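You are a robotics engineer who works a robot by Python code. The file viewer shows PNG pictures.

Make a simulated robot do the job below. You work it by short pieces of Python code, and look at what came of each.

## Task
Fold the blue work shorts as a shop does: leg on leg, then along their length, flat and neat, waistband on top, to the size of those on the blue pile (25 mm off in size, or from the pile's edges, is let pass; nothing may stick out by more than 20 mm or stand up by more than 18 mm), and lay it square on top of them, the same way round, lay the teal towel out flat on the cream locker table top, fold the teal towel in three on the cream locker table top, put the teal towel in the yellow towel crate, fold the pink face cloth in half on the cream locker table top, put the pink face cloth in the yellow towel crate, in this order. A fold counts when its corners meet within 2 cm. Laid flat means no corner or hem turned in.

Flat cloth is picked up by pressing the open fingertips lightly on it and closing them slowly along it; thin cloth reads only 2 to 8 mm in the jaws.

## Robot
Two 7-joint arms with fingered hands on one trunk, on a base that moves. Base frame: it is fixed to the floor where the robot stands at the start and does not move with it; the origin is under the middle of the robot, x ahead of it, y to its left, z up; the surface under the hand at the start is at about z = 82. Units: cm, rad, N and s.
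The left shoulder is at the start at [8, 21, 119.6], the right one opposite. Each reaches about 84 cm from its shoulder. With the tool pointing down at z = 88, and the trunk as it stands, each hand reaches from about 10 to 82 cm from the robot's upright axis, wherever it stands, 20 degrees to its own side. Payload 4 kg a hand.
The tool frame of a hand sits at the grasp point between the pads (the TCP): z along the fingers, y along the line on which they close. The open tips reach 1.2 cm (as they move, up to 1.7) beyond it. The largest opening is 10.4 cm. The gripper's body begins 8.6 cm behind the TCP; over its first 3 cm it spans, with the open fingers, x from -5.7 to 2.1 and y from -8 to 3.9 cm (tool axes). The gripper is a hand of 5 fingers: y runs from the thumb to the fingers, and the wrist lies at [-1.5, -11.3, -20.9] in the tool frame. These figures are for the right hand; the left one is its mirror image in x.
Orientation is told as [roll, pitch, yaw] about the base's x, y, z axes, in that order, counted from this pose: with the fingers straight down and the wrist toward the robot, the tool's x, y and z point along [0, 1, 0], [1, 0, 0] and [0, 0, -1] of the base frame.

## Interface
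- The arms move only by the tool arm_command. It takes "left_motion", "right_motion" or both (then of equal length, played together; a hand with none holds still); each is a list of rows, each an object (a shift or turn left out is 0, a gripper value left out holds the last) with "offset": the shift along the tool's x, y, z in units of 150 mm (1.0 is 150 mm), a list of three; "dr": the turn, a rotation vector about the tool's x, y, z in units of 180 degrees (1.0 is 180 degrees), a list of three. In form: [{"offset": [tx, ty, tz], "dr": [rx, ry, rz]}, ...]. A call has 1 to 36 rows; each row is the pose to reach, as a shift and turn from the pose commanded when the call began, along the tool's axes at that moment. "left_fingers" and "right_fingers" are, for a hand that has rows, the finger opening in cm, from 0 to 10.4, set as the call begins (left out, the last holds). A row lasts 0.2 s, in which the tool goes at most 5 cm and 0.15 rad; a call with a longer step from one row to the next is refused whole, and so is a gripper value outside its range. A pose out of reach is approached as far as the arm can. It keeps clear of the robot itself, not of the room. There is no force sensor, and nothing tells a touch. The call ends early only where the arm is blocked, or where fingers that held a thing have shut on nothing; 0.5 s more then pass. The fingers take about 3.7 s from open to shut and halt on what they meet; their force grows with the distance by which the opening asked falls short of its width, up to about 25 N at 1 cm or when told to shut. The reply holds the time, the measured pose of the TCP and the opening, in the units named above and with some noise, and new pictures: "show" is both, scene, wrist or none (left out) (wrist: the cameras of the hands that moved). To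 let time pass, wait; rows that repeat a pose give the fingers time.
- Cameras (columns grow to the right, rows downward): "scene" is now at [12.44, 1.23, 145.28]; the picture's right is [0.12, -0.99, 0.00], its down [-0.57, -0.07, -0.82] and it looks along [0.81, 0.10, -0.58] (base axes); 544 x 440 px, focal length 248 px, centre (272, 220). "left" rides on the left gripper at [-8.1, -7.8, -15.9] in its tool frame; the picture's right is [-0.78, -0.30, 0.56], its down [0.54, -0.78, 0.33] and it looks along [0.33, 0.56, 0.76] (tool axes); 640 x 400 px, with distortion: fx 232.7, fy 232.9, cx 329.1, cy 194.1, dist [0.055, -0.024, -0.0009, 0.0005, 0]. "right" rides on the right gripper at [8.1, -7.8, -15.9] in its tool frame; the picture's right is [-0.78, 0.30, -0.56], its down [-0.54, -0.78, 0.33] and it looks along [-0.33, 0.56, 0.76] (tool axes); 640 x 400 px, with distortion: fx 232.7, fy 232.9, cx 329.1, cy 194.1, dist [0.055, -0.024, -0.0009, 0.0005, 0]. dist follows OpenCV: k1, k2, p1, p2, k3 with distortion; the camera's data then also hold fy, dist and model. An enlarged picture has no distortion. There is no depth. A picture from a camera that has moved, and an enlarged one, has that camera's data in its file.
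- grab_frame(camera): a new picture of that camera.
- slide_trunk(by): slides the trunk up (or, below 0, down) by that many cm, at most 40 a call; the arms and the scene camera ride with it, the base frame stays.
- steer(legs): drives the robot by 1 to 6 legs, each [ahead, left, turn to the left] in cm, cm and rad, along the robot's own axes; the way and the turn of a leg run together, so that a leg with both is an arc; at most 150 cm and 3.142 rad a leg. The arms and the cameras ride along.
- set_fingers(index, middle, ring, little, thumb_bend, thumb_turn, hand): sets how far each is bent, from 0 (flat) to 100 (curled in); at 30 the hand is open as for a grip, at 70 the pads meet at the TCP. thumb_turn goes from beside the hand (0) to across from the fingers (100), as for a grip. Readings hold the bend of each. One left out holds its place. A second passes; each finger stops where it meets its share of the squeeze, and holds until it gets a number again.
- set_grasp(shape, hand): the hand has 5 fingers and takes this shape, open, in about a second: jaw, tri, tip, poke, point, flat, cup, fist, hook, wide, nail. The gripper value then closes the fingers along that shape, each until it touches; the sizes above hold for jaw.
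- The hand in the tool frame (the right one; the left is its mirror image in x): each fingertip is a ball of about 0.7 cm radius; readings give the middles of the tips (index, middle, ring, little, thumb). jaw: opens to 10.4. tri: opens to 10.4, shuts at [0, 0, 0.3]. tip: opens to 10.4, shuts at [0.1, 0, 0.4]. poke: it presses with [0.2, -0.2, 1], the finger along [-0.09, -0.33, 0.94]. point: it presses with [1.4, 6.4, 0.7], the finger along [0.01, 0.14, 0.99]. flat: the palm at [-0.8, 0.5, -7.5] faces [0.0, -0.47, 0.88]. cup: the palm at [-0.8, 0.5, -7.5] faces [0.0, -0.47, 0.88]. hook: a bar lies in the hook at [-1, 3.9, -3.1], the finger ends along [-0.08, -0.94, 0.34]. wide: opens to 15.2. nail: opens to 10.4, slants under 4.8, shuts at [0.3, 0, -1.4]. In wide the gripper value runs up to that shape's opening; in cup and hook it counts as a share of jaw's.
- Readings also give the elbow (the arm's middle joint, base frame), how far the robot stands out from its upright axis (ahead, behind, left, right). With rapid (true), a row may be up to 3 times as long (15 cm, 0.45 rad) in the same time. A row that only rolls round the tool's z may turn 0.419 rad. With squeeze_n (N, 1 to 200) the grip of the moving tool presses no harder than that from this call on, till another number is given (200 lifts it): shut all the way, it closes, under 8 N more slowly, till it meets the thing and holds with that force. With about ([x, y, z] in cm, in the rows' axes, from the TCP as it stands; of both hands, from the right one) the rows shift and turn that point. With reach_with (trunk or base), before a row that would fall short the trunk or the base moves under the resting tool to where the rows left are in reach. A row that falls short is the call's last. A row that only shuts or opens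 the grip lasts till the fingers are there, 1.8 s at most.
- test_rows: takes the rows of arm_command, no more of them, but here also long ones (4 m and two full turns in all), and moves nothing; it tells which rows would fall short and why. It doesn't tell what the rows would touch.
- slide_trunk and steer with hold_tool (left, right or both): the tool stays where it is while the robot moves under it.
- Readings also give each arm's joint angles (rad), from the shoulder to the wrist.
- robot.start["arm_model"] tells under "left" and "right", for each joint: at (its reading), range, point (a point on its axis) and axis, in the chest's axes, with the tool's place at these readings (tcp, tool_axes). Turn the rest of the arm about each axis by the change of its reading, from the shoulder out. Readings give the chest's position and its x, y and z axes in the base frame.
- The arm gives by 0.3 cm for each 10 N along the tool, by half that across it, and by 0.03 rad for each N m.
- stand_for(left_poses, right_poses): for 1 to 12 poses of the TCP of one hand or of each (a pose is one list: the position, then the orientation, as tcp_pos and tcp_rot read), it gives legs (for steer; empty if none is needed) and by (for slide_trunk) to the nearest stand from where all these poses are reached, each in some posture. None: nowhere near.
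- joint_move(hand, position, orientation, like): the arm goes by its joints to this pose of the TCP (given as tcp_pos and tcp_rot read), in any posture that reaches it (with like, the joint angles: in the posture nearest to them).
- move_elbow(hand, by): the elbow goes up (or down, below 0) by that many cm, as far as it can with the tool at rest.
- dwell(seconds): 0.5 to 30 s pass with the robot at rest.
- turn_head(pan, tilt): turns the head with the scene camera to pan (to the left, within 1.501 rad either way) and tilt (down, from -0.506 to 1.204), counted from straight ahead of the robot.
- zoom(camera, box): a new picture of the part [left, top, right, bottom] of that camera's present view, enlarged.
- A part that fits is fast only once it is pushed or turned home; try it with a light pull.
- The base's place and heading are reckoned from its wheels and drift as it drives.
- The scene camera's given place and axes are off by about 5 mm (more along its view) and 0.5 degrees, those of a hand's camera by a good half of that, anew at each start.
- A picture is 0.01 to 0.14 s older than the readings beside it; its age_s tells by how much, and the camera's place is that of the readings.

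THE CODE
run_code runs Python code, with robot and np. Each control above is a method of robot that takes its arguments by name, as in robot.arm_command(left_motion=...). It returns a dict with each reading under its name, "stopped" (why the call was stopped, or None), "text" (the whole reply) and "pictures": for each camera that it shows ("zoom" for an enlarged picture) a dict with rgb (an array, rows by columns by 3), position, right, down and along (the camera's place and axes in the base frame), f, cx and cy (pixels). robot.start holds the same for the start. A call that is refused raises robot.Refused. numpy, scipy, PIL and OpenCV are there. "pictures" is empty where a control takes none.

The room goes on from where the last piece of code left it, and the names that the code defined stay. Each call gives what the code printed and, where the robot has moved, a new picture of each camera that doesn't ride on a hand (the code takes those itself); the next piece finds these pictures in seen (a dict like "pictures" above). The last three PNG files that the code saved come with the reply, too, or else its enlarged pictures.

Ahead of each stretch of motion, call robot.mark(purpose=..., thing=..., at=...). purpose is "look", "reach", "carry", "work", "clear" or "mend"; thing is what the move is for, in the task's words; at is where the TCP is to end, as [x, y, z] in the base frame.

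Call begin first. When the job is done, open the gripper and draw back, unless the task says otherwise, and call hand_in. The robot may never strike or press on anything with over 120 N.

Request:
begin()

```text
The code runs in /workdir/runs/start0.
time: 0.0
left_tcp_pos: [48.05, 30.1, 115.9]
left_tcp_rot: [-0.002, 0.004, 0.002]
left_grip_width: 10.37
left_shape: jaw
left_bend: [30.0, 30.0, 30.0, 30.0, 30.0, 97.0]
left_fingertips: [[-0.54, 5.85, 0.29], [1.08, 5.94, 0.4], [2.76, 5.96, 0.01], [4.28, 5.71, -1.95], [-0.07, -5.86, 0.2]]
left_joint angles: [0.871, 1.36, -0.586, 1.772, 1.023, -2.014, 0.419]
left_elbow: [25.8, 43.9, 111.7]
right_tcp_pos: [55.23, -11.71, 106.59]
right_tcp_rot: [0.0, 0.0, 0.002]
right_grip_width: 10.37
right_shape: jaw
right_bend: [30.0, 30.0, 30.0, 30.0, 30.0, 97.0]
right_fingertips: [[0.65, 5.77, 0.28], [-1.11, 5.9, 0.39], [-2.83, 5.99, 0.06], [-4.29, 5.69, -1.86], [-0.02, -5.96, 0.19]]
right_joint angles: [-0.173, 0.951, -0.052, 1.674, -0.094, -1.986, 0.148]
right_elbow: [30.9, -17.1, 100.6]
trunk travel left (down, up): [-57.1, 26.9]
robot x, y, heading: [-0.12, -0.1, -0.001]
stands out: [63.0, 27.0, 52.0, 28.0]
chest position: [0.34, 0.11, 119.64]
chest axes: [[1.0, 0.0, -0.0028], [0.0, 1.0, -0.0009], [0.0028, 0.0009, 1.0]]
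head pan, tilt: [0.122, 0.613]
at 0 s; pictures: scene
```

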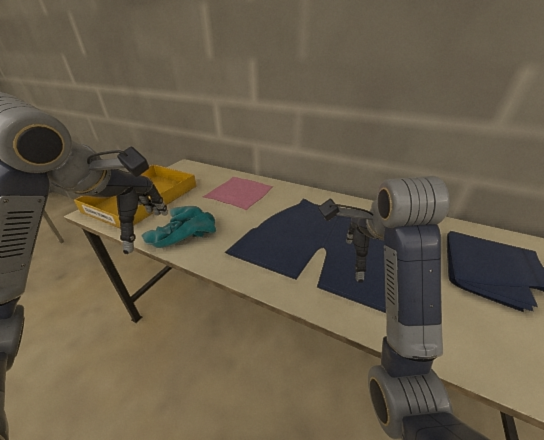

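```python
print(robot.start.keys())
for k,v in robot.start.items():
    if k not in('pictures','text'): print(k,v)
p=robot.start['pictures']['scene']
print({k:v for k,v in p.items() if k!='rgb'})
import os; print(os.getcwd(), os.listdir('.'))
z=robot.zoom(camera='scene',box=[50,130,290,300])
z=robot.zoom(camera='scene',box=[210,170,450,340])
z=robot.zoom(camera='scene',box=[400,190,544,340])
print({k:v for k,v in z['pictures']['zoom'].items() if k!='rgb'}, z['pictures']['zoom']['rgb'].shape)
```

```text
dict_keys(['stopped', 'text', 'time', 'left_tcp_pos', 'left_tcp_rot', 'left_grip_width', 'left_shape', 'left_bend', 'left_fingertips', 'left_joint angles', 'left_elbow', 'right_tcp_pos', 'right_tcp_rot', 'right_grip_width', 'right_shape', 'right_bend', 'right_fingertips', 'right_joint angles', 'right_elbow', 'trunk travel left (down, up)', 'robot x, y, heading', 'stands out', 'chest position', 'chest axes', 'head pan, tilt', 'pictures', 'arm_model'])
stopped None
time 0.0
left_tcp_pos [48.05, 30.1, 115.9]
left_tcp_rot [-0.002, 0.004, 0.002]
left_grip_width 10.37
left_shape jaw
left_bend [30.0, 30.0, 30.0, 30.0, 30.0, 97.0]
left_fingertips [[-0.54, 5.85, 0.29], [1.08, 5.94, 0.4], [2.76, 5.96, 0.01], [4.28, 5.71, -1.95], [-0.07, -5.86, 0.2]]
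left_joint angles [0.871, 1.36, -0.586, 1.772, 1.023, -2.014, 0.419]
left_elbow [25.8, 43.9, 111.7]
right_tcp_pos [55.23, -11.71, 106.59]
right_tcp_rot [0.0, 0.0, 0.002]
right_grip_width 10.37
right_shape jaw
right_bend [30.0, 30.0, 30.0, 30.0, 30.0, 97.0]
right_fingertips [[0.65, 5.77, 0.28], [-1.11, 5.9, 0.39], [-2.83, 5.99, 0.06], [-4.29, 5.69, -1.86], [-0.02, -5.96, 0.19]]
right_joint angles [-0.173, 0.951, -0.052, 1.674, -0.094, -1.986, 0.148]
right_elbow [30.9, -17.1, 100.6]
trunk travel left (down, up) [-57.1, 26.9]
robot x, y, heading [-0.12, -0.1, -0.001]
stands out [63.0, 27.0, 52.0, 28.0]
chest position [0.34, 0.11, 119.64]
chest axes [[1.0, 0.0, -0.0028], [0.0, 1.0, -0.0009], [0.0028, 0.0009, 1.0]]
head pan, tilt [0.122, 0.613]
arm_model {'left': {'at': [0.87144, 1.35926, -0.58695, 1.77133, 1.02259, -2.01481, 0.41958], 'range': [[-1.8675, 1.8675], [-1.15192, 2.16421], [-2.56563, 2.56563], [0.03491, 2.56563], [-2.86234, 2.86234], [-2.00713, 2.00713], [-3.00197, 3.00197]], 'point': [[7.64, 20.88, 7.05], [7.66, 20.89, 0.05], [13.33, 27.62, -1.82], [25.49, 43.79, -7.81], [27.86, 38.88, 0.34], [35.98, 31.37, 17.49], [40.21, 31.37, 11.91]], 'axis': [[-0.0028, -0.0009, 1.0], [0.7652, -0.6438, 0.0016], [-0.63, -0.7484, 0.2075], [0.5638, -0.6245, -0.5405], [-0.3979, 0.3681, -0.8404], [-0.3238, -0.9134, -0.2468], [-0.6042, -0.0011, 0.7968]], 'slides': [False, False, False, False, False, False, False], 'tcp': [47.39, 29.89, -3.4], 'tool_axes': [[-0.0009, 1.0, 0.0007], [1.0, 0.0009, 0.003], [0.003, 0.0007, -1.0]]}, 'right': {'at': [-0.17296, 0.95103, -0.05184, 1.67412, -0.09442, -1.98636, 0.148], 'range': [[-1.8675, 1.8675], [-1.15192, 2.16421], [-2.56563, 2.56563], [0.03491, 2.56563], [-2.86234, 2.86234], [-2.00713, 2.00713], [-3.00197, 3.00197]], 'point': [[7.64, -21.12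, 7.01], [7.66, -21.11, 0.01], [14.89, -19.85, -5.19], [30.65, -17.19, -18.97], [33.48, -16.21, -9.64], [43.16, -13.46, 8.11], [47.41, -13.44, 2.55]], 'axis': [[0.0028, 0.0009, -1.0], [0.172, -0.9851, -0.0004], [0.8035, 0.1406, -0.5785], [0.2013, -0.9786, 0.0418], [0.4743, 0.1347, 0.87], [0.1196, -0.9889, 0.0879], [0.6065, 0.0027, -0.7951]], 'slides': [False, False, False, False, False, False, False], 'tcp': [54.63, -11.9, -12.74], 'tool_axes': [[-0.0024, 1.0, 0.0016], [1.0, 0.0024, 0.0058], [0.0058, 0.0016, -1.0]]}}
{'position': array([ 12.44,   1.23, 145.28]), 'right': array([ 1.213e-01, -9.926e-01,  6.000e-04]), 'down': array([-0.5727, -0.0704, -0.8168]), 'along': array([ 0.8108,  0.0987, -0.577 ]), 'f': 248.1, 'cx': 272.0, 'cy': 220.0, 'age_s': 0.043}
/workdir/runs/start0 ['now.json', '.link', '.new', '.mark', '.shown', 'printed.txt', 'pics']
{'position': array([ 12.44,   1.23, 145.28]), 'right': array([ 1.213e-01, -9.926e-01,  6.000e-04]), 'down': array([-0.5727, -0.0704, -0.8168]), 'along': array([ 0.8108,  0.0987, -0.577 ]), 'f': 727.8, 'cx': -253.9, 'cy': 88.0, 'age_s': 0.043} (440, 544, 3)
at 0 s; pictures: 002_zoom.png, 003_zoom.png, 004_zoom.png
```

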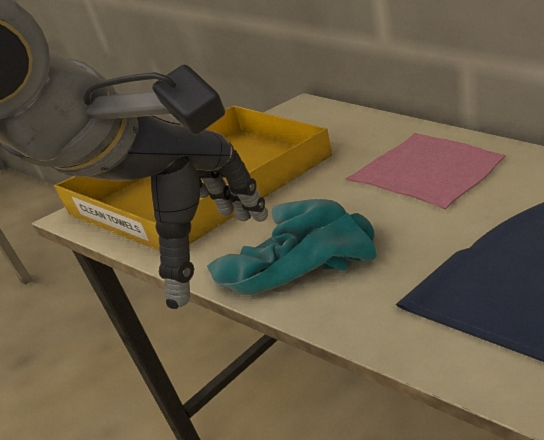

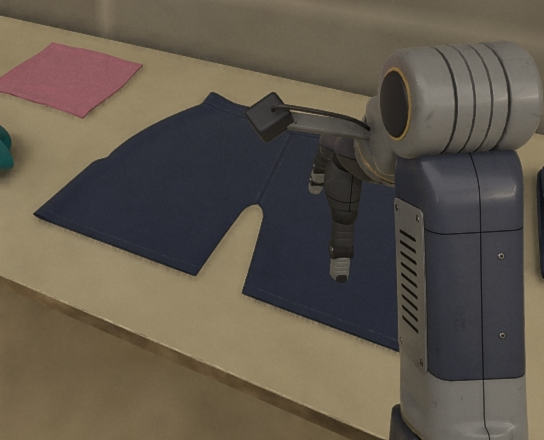

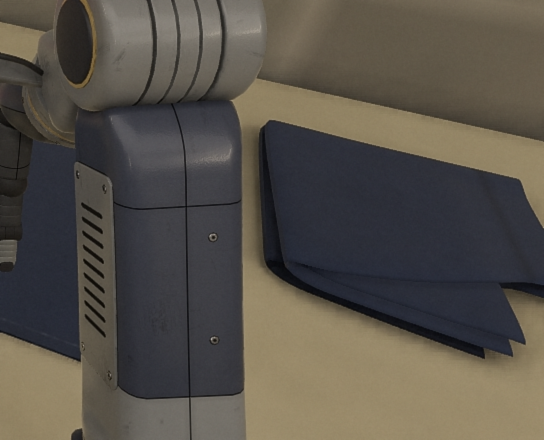

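```python
import numpy as np, cv2
from PIL import Image
from scipy.spatial.transform import Rotation as Rot
np.set_printoptions(precision=2,suppress=True,linewidth=150)
def cam_K(p):
    return np.array([[p['f'],0,p['cx']],[0,p.get('fy',p['f']),p['cy']],[0,0,1.]])
def ray(p,u,v):
    d=p.get('dist')
    if d is not None:
        x,y=cv2.undistortPoints(np.array([[[u,v]]],float),cam_K(p),np.array(d,float))[0,0]
    else:
        x,y=(u-p['cx'])/p['f'],(v-p['cy'])/p.get('fy',p['f'])
    return x*np.array(p['right'])+y*np.array(p['down'])+np.array(p['along'])
def unp(p,u,v,z):
    r=ray(p,u,v);o=np.array(p['position']);return o+r*(z-o[2])/r[2]
def proj(p,P):
    P=np.atleast_2d(np.array(P,float))-np.array(p['position'])
    X=P@np.array(p['right']);Y=P@np.array(p['down']);Z=P@np.array(p['along'])
    Zs=np.where(Z>1e-3,Z,1e-3)
    x=X/Zs;y=Y/Zs
    d=p.get('dist')
    bad=(Z<=1e-3)
    if d is not None:
        r2=x*x+y*y;bad|=r2>3.2
        k=1+d[0]*r2+d[1]*r2**2+d[4]*r2**3
        x,y=x*k+2*d[2]*x*y+d[3]*(r2+2*x*x), y*k+d[2]*(r2+2*y*y)+2*d[3]*x*y
    uv=np.stack([x*p['f']+p['cx'],y*p.get('fy',p['f'])+p['cy']],1)
    uv[bad]=-1e4
    return uv
def save(img,name,scale=1,gain=1):
    im=np.clip(img.astype(float)*gain,0,255).astype(np.uint8)
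    if scale!=1: im=cv2.resize(im,None,fx=scale,fy=scale,interpolation=cv2.INTER_CUBIC)
    Image.fromarray(im).save(name)
def tri(obs):
    A=np.zeros((3,3));b=np.zeros(3)
    for p,u,v in obs:
        r=ray(p,u,v);r/=np.linalg.norm(r);M=np.eye(3)-np.outer(r,r);A+=M;b+=M@np.array(p['position'])
    X=np.linalg.solve(A,b)
    return X,[np.round(proj(p,X)[0]-[u,v],1) for p,u,v in obs]
S0=robot.grab_frame(camera='scene')['pictures']['scene']
L0=robot.grab_frame(camera='left')['pictures']['left']
R0=robot.grab_frame(camera='right')['pictures']['right']
print({k:v for k,v in R0.items() if k!='rgb'})
save(S0['rgb'],'s.png',2,1.3);save(L0['rgb'],'l.png',2,1.3);save(R0['rgb'],'r.png',2,1.3)
for uv in [(64,216),(185,159),(300,319),(544,419),(544,241),(226,252),(297,279),(318,287),(304,199),(323,248)]:
    print(uv,unp(S0,*uv,82))
```

```text
{'position': array([ 47.34,  -3.66, 122.53]), 'right': array([ 0.3 , -0.78,  0.56]), 'down': array([-0.78, -0.54, -0.33]), 'along': array([ 0.56, -0.33, -0.76]), 'f': 232.7, 'cx': 329.1, 'cy': 194.1, 'fy': 232.9, 'dist': array([ 0.06, -0.02, -0.  ,  0.  ,  0.  ]), 'model': 'radial', 'age_s': 0.037}
(64, 216) [ 92.99 105.74  82.  ]
(185, 159) [165.28  79.25  82.  ]
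(300, 319) [54.21 -1.67 82.  ]
(544, 419) [ 37.33 -52.52  82.  ]
(544, 241) [100.21 -96.36  82.  ]
(226, 252) [78.69 26.6  82.  ]
(297, 279) [68.8  -0.25 82.  ]
(318, 287) [66.29 -7.05 82.  ]
(304, 199) [121.47  -1.68  82.  ]
(323, 248) [85.37 -9.48 82.  ]
at 0 s; pictures: s.png, l.png, r.png
```

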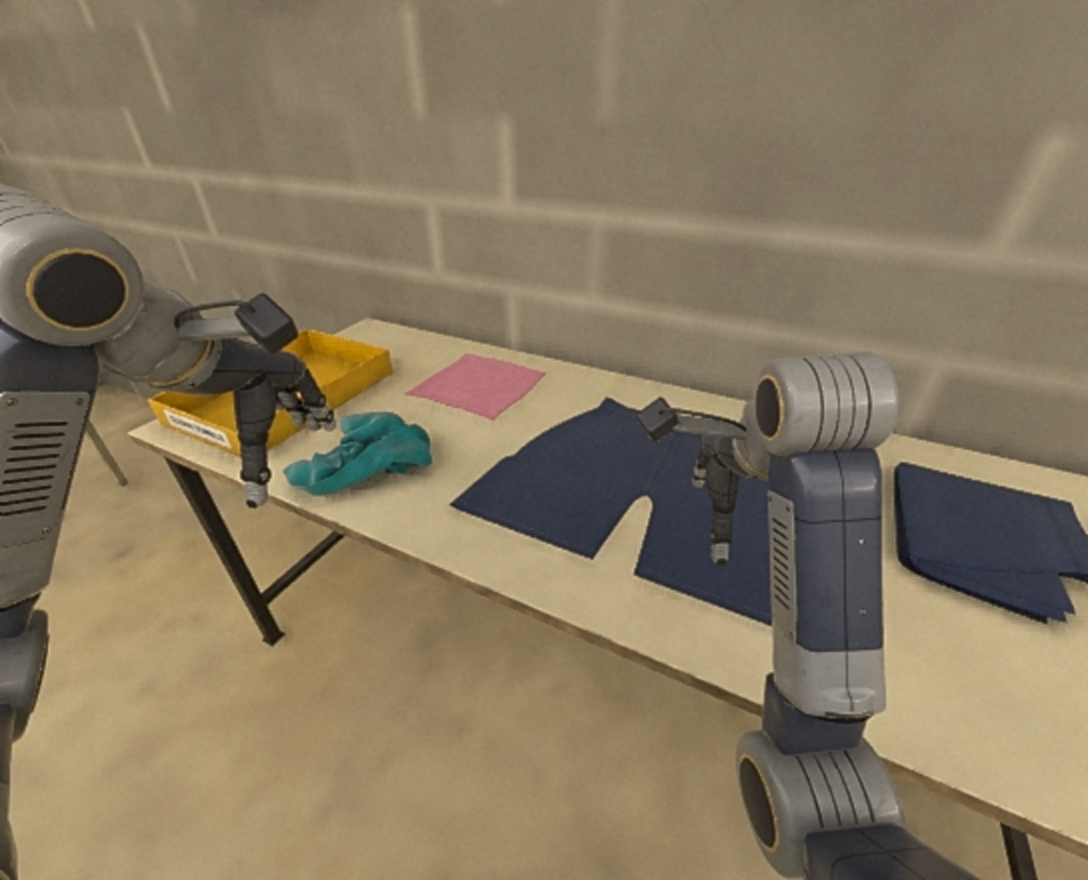

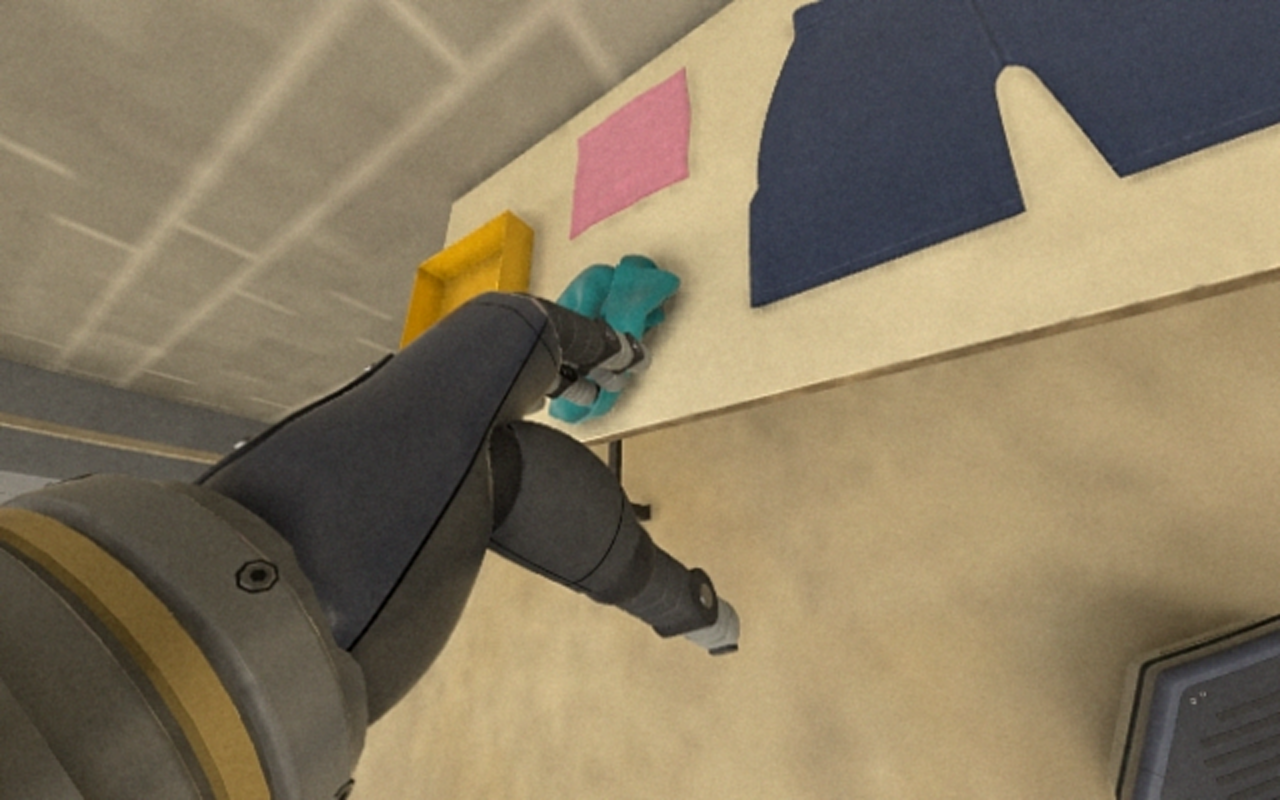

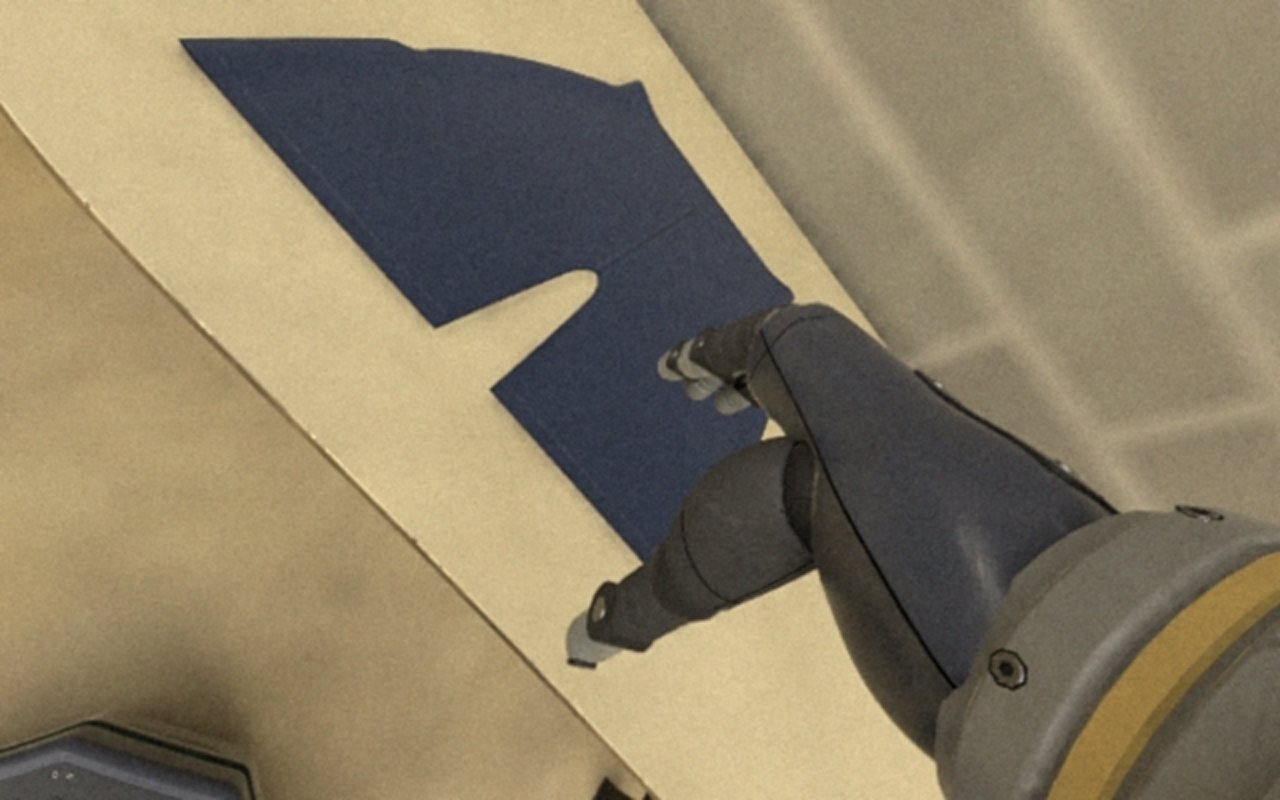

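```python
def h(u,v): return (u/2-0.25,v/2-0.25)
for name,s,l,r in [('hemLout',(451,505),(752,307),(180,40)),('hemLin',(594,558),(1025,210),(436,328)),('hemRin',(635,574),(1120,178),(491,389)),('waistL',(608,397),(797,10),(640,81))]:
    print(name,tri([(S0,*h(*s)),(L0,*h(*l)),(R0,*h(*r))]))
print(tri([(S0,*h(407,393)),(L0,*h(570,239))]),tri([(S0,*h(493,419)),(L0,*h(689,176))]),tri([(S0,*h(546,373)),(L0,*h(685,68))]))
for uv in [(0,103),(640,790),(300,418)]: print(unp(R0,*h(*uv),82))
for uv in [(590,441),(1270,268)]: print(unp(L0,*h(*uv),82))
for uv in [(640,0),(880,340)]: print(unp(R0,*h(*uv),82))
```

```text
hemLout (array([77.8 , 26.96, 82.77]), [array([-1. , -0.2]), array([1.2, 0.1]), array([2. , 0.1])])
hemLin (array([68.97,  0.32, 81.79]), [array([-1.5,  0.1]), array([1.6, 0. ]), array([ 2.6, -0.2])])
hemRin (array([66.86, -6.4 , 81.22]), [array([-1.6,  0.2]), array([ 1.4, -0.1]), array([2.5, 0. ])])
waistL (array([119.69,  -0.92,  83.26]), [array([-1.2,  0.3]), array([ 0.2, -0.6]), array([1.4, 0.9])])
(array([122.8 ,  51.86,  78.81]), [array([-0.2,  0.4]), array([-0.2, -0.7])]) (array([109.12,  25.37,  81.44]), [array([-0.1,  0.4]), array([-0.2, -0.6])]) (array([136.16,  15.9 ,  80.29]), [array([-0. ,  0.2]), array([-0.2, -0.4])])
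[65.53 29.45 82.  ]
[ 43.23 -32.41  82.  ]
[56.87  3.71 82.  ]
[75.52 57.28 82.  ]
[53.45 -6.42 82.  ]
[139.81   6.91  82.  ]
[114.86 -59.41  82.  ]
at 0 s; pictures: none, as the robot has not moved
```

```python
TH=np.radians(-19.6)
EU=np.array([np.cos(TH),np.sin(TH),0]);EV=np.array([-np.sin(TH),np.cos(TH),0]);EZ=np.array([0,0,1.])
def T2B(u,v,z): return u*EU+v*EV+z*EZ
def B2T(P): P=np.array(P,float);return np.array([P@EU,P@EV,P[2]])
def top(p,ur,vr,z=82,s=8,name=None,gain=1.3,grid=5,pts=()):
    us=np.arange(ur[1],ur[0],-1/s)-0.5/s;vs=np.arange(vr[1],vr[0],-1/s)-0.5/s
    V,U=np.meshgrid(vs,us)
    P=U.reshape(-1,1)*EU+V.reshape(-1,1)*EV+z*EZ
    uv=proj(p,P).astype(np.float32).reshape(U.shape+(2,))
    im=cv2.remap(p['rgb'],uv[...,0],uv[...,1],cv2.INTER_CUBIC)
    raw=im.copy()
    im=np.clip(im.astype(float)*gain,0,255).astype(np.uint8)
    if grid:
        ov=im.copy()
        for u in range(int(np.ceil(ur[0]/grid))*grid,int(ur[1])+1,grid):
            y=int(round((ur[1]-u)*s));cv2.line(ov,(0,y),(im.shape[1],y),(255,255,255),1)
        for v in range(int(np.ceil(vr[0]/grid))*grid,int(vr[1])+1,grid):
            x=int(round((vr[1]-v)*s));cv2.line(ov,(x,0),(x,im.shape[0]),(255,255,255),1)
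        im=cv2.addWeighted(ov,0.22,im,0.78,0)
        g2=grid*(2 if s*grid<45 else 1)
        for u in range(int(np.ceil(ur[0]/g2))*g2,int(ur[1])+1,g2):
            cv2.putText(im,str(u),(2,int((ur[1]-u)*s)+4),0,0.42,(255,0,0),1)
        for v in range(int(np.ceil(vr[0]/g2))*g2,int(vr[1])+1,g2):
            cv2.putText(im,str(v),(int((vr[1]-v)*s)-10,12),0,0.42,(255,0,0),1)
    for q in pts: cv2.circle(im,(int((vr[1]-q[1])*s),int((ur[1]-q[0])*s)),3,(0,255,0),1)
    if name: Image.fromarray(im).save(name)
    return raw if not name else im
robot.mark(purpose='look',thing='blue pile',at=[55.2,-11.7,106.6])
r=robot.turn_head(pan=-0.62,tilt=0.66)
S1=r['pictures']['scene']
top(S0,(40,140),(-80,140),s=6,name='a.png');top(S1,(40,140),(-110,60),s=7,name='b.png');top(R0,(40,130),(-30,70),s=9,name='c.png');
```

```text
at 1 s; pictures: scene, a.png, b.png, c.png
```

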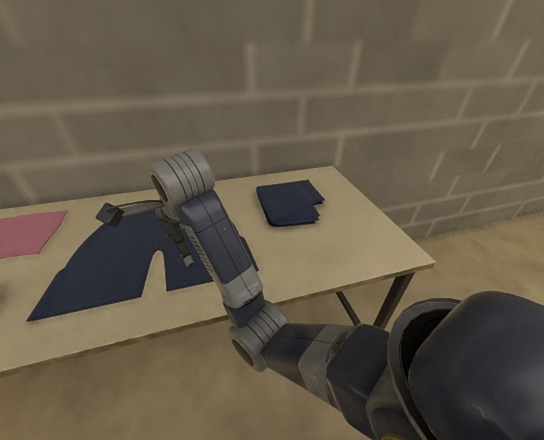

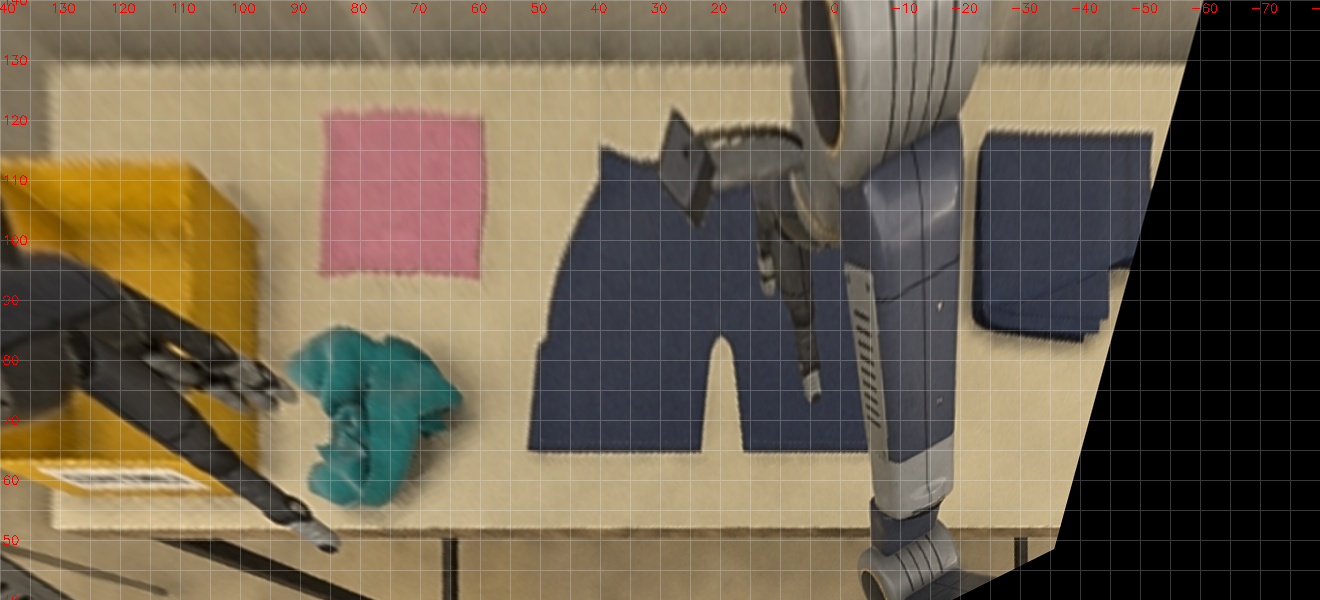

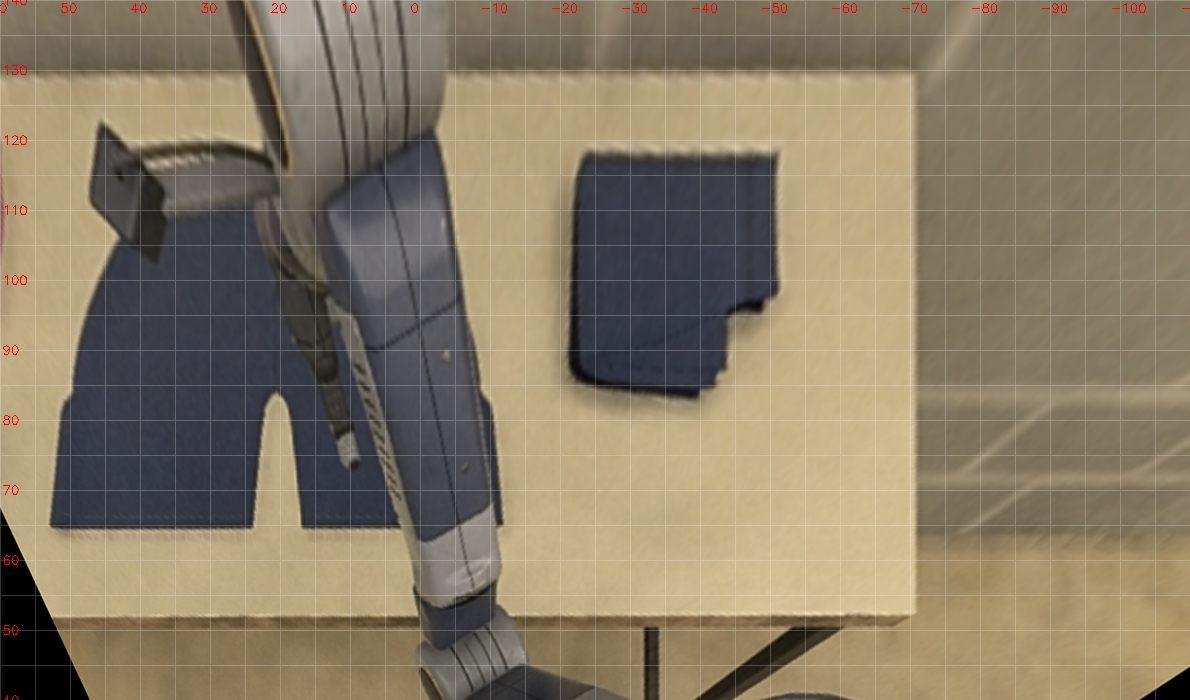

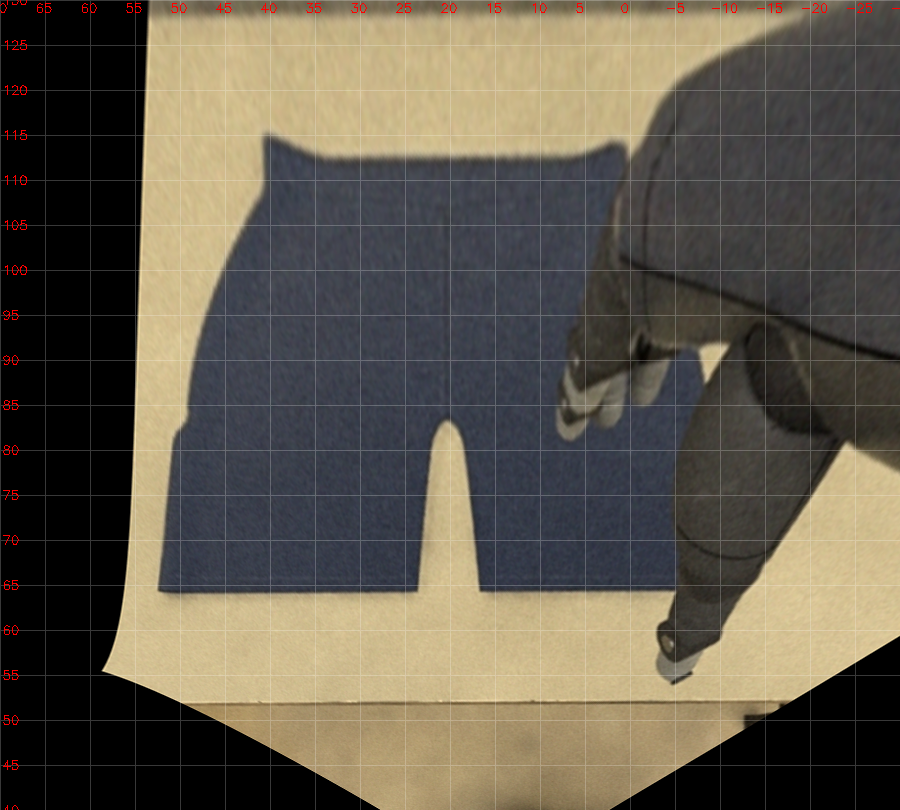

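```python
Z1=robot.zoom(camera='scene',box=[240,165,340,245])['pictures']['zoom']
save(Z1['rgb'],'a.png',2,2.2)
top(Z1,(75,125),(-60,-12),z=84,s=20,name='b.png',gain=2.3)
Z2=robot.zoom(camera='scene',box=[20,190,200,335])['pictures']['zoom']
save(Z2['rgb'],'c.png',2,2.0)
```

```text
at 1 s; pictures: a.png, b.png, c.png
```

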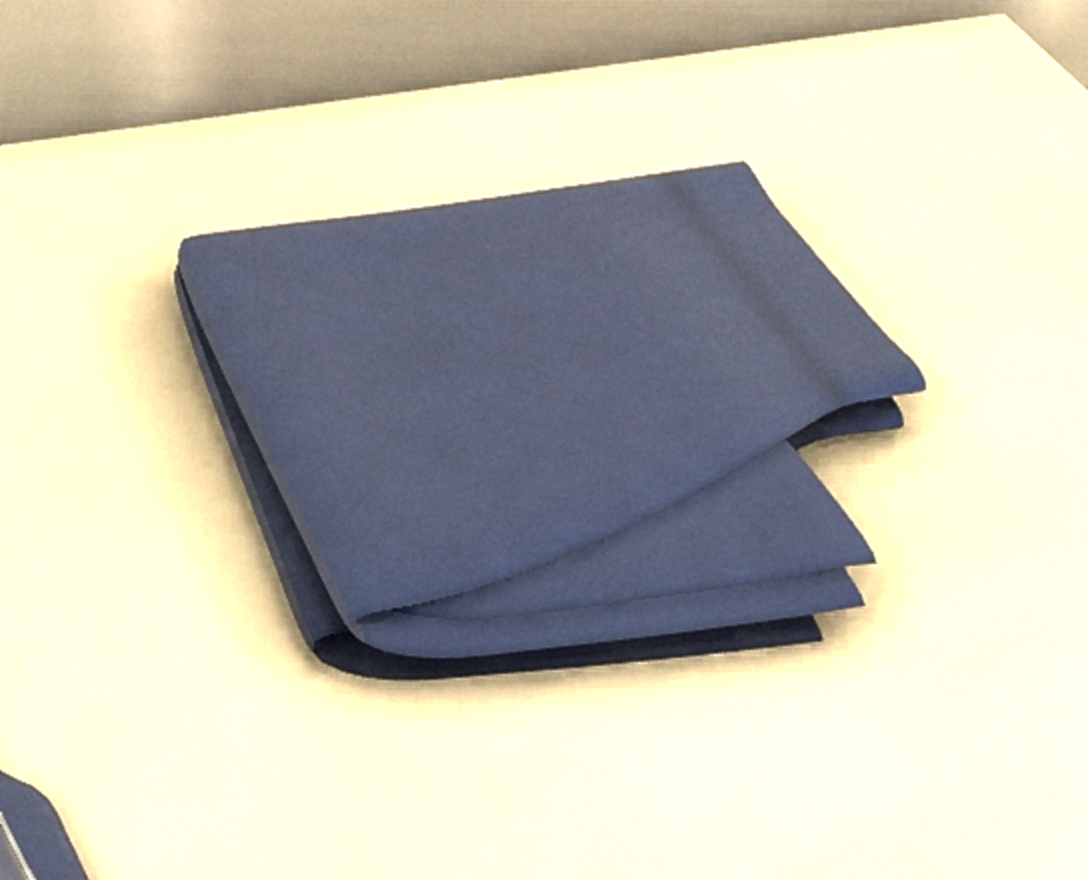

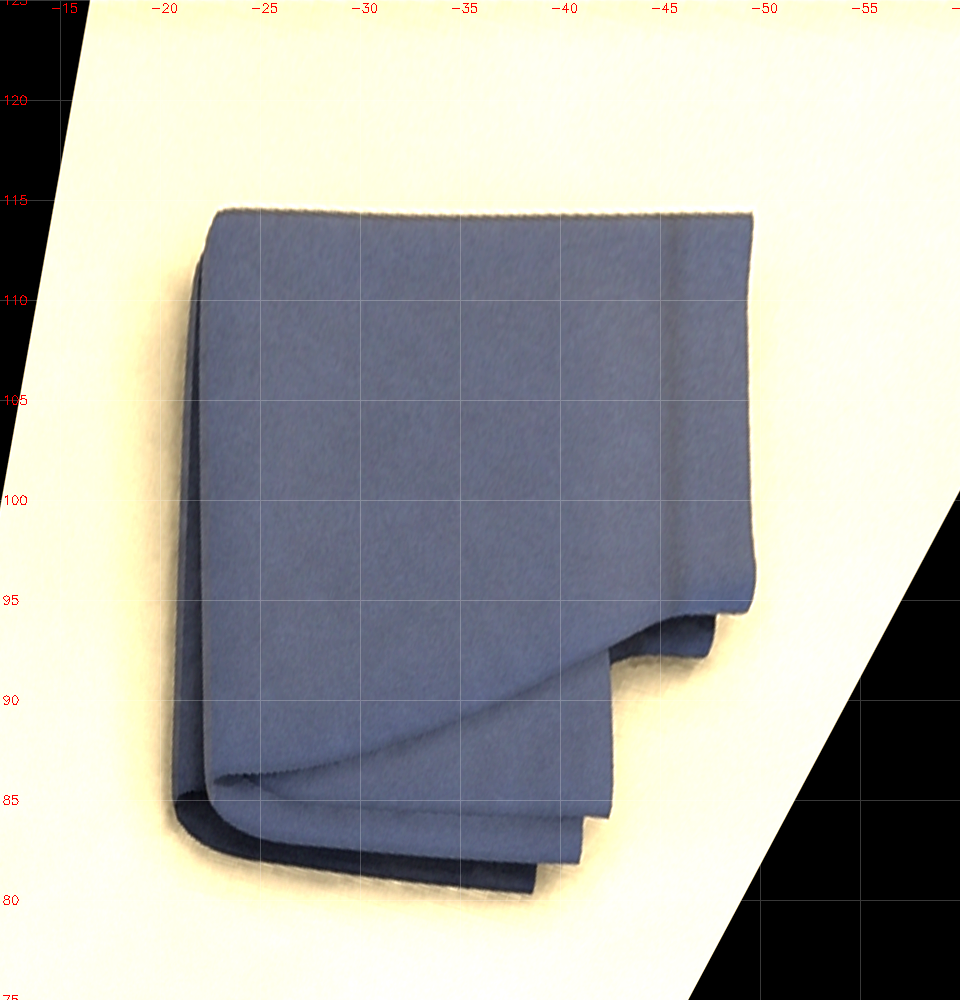

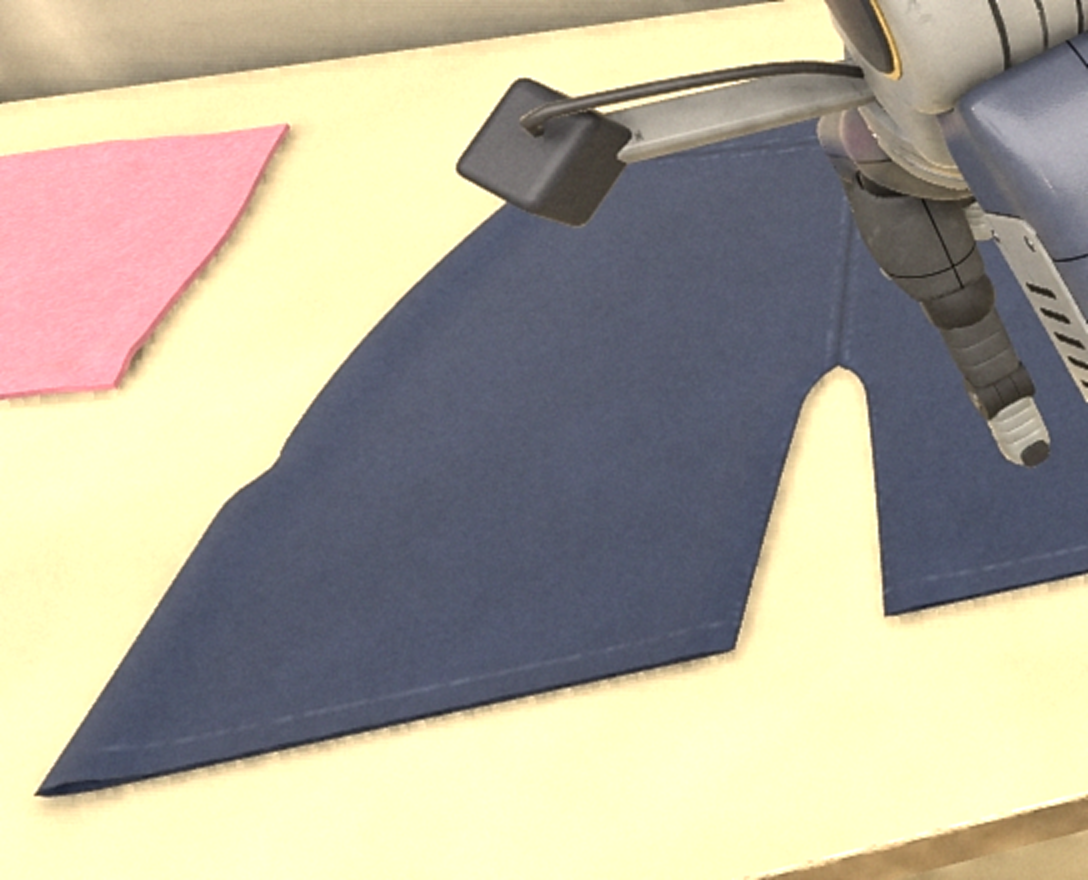

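```python
robot.mark(purpose='look',thing='room between robot and table',at=[55.2,-11.7,106.6])
r=robot.turn_head(pan=0.0,tilt=1.2)
S2=r['pictures']['scene'];print({k:v for k,v in S2.items() if k!='rgb'})
save(S2['rgb'],'a.png',2,1.5)
print('left leg foot',B2T(unp(S0,137,320,0)))
for uv in [(405,277),(380,325),(505,413),(515,438)]:
    p=S1 if uv[0]<450 else S0
    r_=ray(p,*uv);o=p['position']
    print(uv,[B2T(o+r_*(z-o[2])/r_[2]) for z in (75,60,40)])
```

```text
{'position': array([  9.12,   0.13, 140.8 ]), 'right': array([ 0., -1.,  0.]), 'down': array([-0.93, -0.  , -0.36]), 'along': array([ 0.36, -0.  , -0.93]), 'f': 248.1, 'cx': 272.0, 'cy': 220.0, 'age_s': 0.038}
left leg foot [ 56.08 125.12   0.  ]
(405, 277) [array([ 53.68, -62.32,  75.  ]), array([ 62.69, -75.45,  60.  ]), array([ 74.69, -92.95,  40.  ])]
(380, 325) [array([ 40.51, -42.92,  75.  ]), array([ 46.68, -51.88,  60.  ]), array([ 54.92, -63.83,  40.  ])]
(505, 413) [array([ 54.77, -33.87,  75.  ]), array([ 64.04, -42.24,  60.  ]), array([ 76.41, -53.4 ,  40.  ])]
(515, 438) [array([ 50.16, -34.75,  75.  ]), array([ 58.45, -43.31,  60.  ]), array([ 69.51, -54.72,  40.  ])]
at 3 s; pictures: scene, a.png
```

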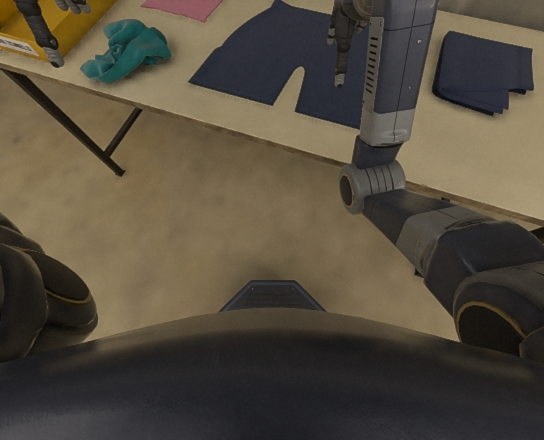

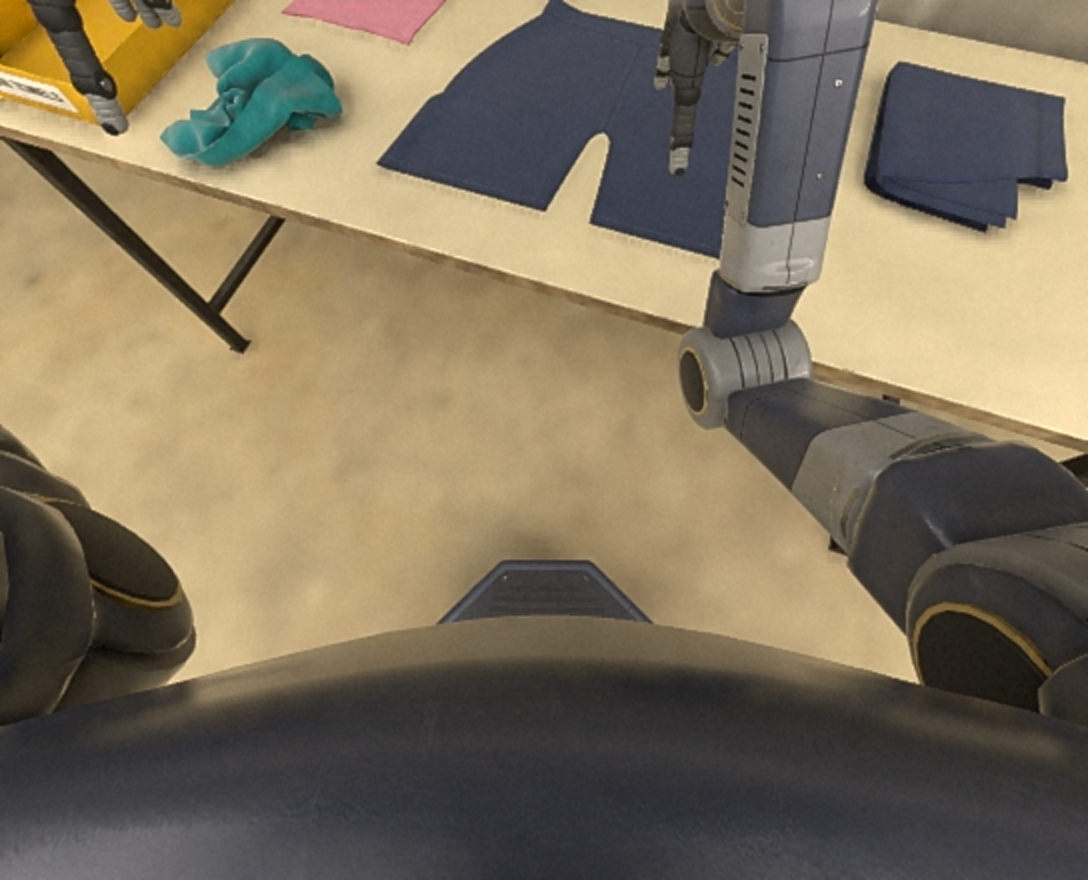

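```python
AM=robot.start['arm_model']
def rodr(a,t):
    a=np.array(a,float);a/=np.linalg.norm(a);K=np.array([[0,-a[2],a[1]],[a[2],0,-a[0]],[-a[1],a[0],0]])
    return np.eye(3)+np.sin(t)*K+(1-np.cos(t))*K@K
def orth(M):
    U,_,Vt=np.linalg.svd(M);return U@Vt
MOD={s:dict(at=np.array(AM[s]['at']),rg=np.array(AM[s]['range']),pt=np.array(AM[s]['point'],float),ax=np.array(AM[s]['axis'],float),tcp=np.array(AM[s]['tcp'],float),R=orth(np.array(AM[s]['tool_axes']).T)) for s in('left','right')}
def fk(s,q):
    m=MOD[s];R=np.eye(3);t=np.zeros(3);pts=[];axs=[]
    for i in range(7):
        pts.append(R@m['pt'][i]+t);axs.append(R@m['ax'][i])
        Ri=rodr(m['ax'][i],q[i]-m['at'][i]);ti=m['pt'][i]-Ri@m['pt'][i]
        t=R@ti+t;R=R@Ri
    return R@m['tcp']+t,R@m['R'],np.array(pts),np.array(axs)
def ik(s,P,R,q0,it=80):
    m=MOD[s];q=np.array(q0,float)
    for k in range(it):
        p,Rc,pts,axs=fk(s,q)
        e=np.r_[(P-p),30*Rot.from_matrix(R@Rc.T).as_rotvec()]
        if np.linalg.norm(e)<0.05: break
        J=np.vstack([np.cross(axs,p-pts).T,30*axs.T])
        free=np.ones(7,bool)
        for _ in range(3):
            Jf=J*free
            dq=Jf.T@np.linalg.solve(Jf@Jf.T+4*np.eye(6),e)
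            hit=((q+dq<m['rg'][:,0])|(q+dq>m['rg'][:,1]))&free&((np.abs(q-m['rg'][:,0])<1e-6)|(np.abs(q-m['rg'][:,1])<1e-6))
            if not hit.any():break
            free&=~hit
        dq*=min(1,0.4/np.abs(dq).max())
        q=np.clip(q+dq,m['rg'][:,0],m['rg'][:,1])
    return q,np.linalg.norm(e)
R00=np.array([[0,1,0],[1,0,0],[0,0,-1.]]).T
def Rz(a): return rodr([0,0,1],a)
def rpy2R(rpy): return Rot.from_euler('xyz',rpy).as_matrix()@R00
def R2rpy(R): return Rot.from_matrix(R@R00.T).as_euler('xyz')
def ori(psi,pitch=0,roll=0):
    # table frame: psi = heading of thumb->fingers (deg), pitch>0: fingertips point forward, roll>0: fingertips point to the hand's left
    return Rz(np.radians(psi))@rodr([0,1,0],-np.radians(pitch))@rodr([1,0,0],np.radians(roll))@R00
RT=Rz(TH)
print(ori(0,30)[:,2],ori(0,0,30)[:,2])
print(fk('left',MOD['left']['at'])[:2])
# analytic elbow sweep
def postures(s,P,R,n=36):
    # P,R in chest frame; returns feasible (q,elbow,wrist)
    m=MOD[s];sh=m['pt'][1];W=P+R@(m['R'].T@(m['pt'][5]-m['tcp']))
    d=np.linalg.norm(W-sh)
    return d,W
def seg_d(a,b,c,d):
    t=np.linspace(0,1,9)[:,None];A=a+(b-a)*t;B=c+(d-c)*t
    return np.linalg.norm(A[:,None]-B[None],axis=2).min()
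def caps(s,q):
    p,R,pts,_=fk(s,q);sg=1 if s=='right' else -1
    T=lambda x,y,z:p+R@np.array([sg*x,y,z])
    return [(pts[1],pts[3],5.5),(pts[3],pts[5],5),(pts[5],T(-1.5,-4,-11),5),(T(-1.5,-2,-9),T(-1.5,0,-2),4),(T(8.1,-7.8,-15.9),T(8.1,-7.8,-17),3.5)]
def clear(ql,qr):
    return min(seg_d(a[0],a[1],b[0],b[1])-a[2]-b[2] for a in caps('left',ql) for b in caps('right',qr))
def chest(stand,P,R):
    u,v,hd,zc=stand;Rb=Rz(np.radians(hd))
    return Rb.T@(np.array(P,float)-[u,v,zc]),Rb.T@R
QL0=np.array([0.6,1.0,-0.6,1.4,0.8,-1.7,0.3]);QR0=np.array([-0.6,1.0,0.6,1.4,-0.8,-1.7,-0.3])
def check(stand,seq,verbose=True):
    ql,qr=QL0.copy(),QR0.copy();out=[]
    for (pl,ol),(pr,orr) in seq:
        ql,el=ik('left',*chest(stand,pl,ori(*ol)),ql);qr,er=ik('right',*chest(stand,pr,ori(*orr)),qr)
        c=clear(ql,qr);out.append((el,er,c))
        if verbose: print(f'{el:.1f} {er:.1f} clr {c:.1f}',ql,qr,'elz',round(fk('left',ql)[2][3][2]+stand[3]),round(fk('right',qr)[2][3][2]+stand[3]))
    return np.array(out)
print(fk('right',QR0)[:2],fk('left',QL0)[:2])
```

```text
[ 0.5   0.   -0.87] [ 0.    0.5  -0.87]
(array([47.39, 29.89, -3.4 ]), array([[-0.,  1.,  0.],
       [ 1.,  0.,  0.],
       [ 0.,  0., -1.]]))
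(array([ 57.13, -16.03, -20.6 ]), array([[-0.01,  0.98, -0.18],
       [ 0.96, -0.04, -0.27],
       [-0.27, -0.18, -0.95]])) (array([ 57.14,  23.09, -19.75]), array([[-0.01,  0.98, -0.18],
       [ 0.96, -0.04, -0.27],
       [-0.27, -0.18, -0.95]]))
at 3 s; pictures: none, as the robot has not moved
```

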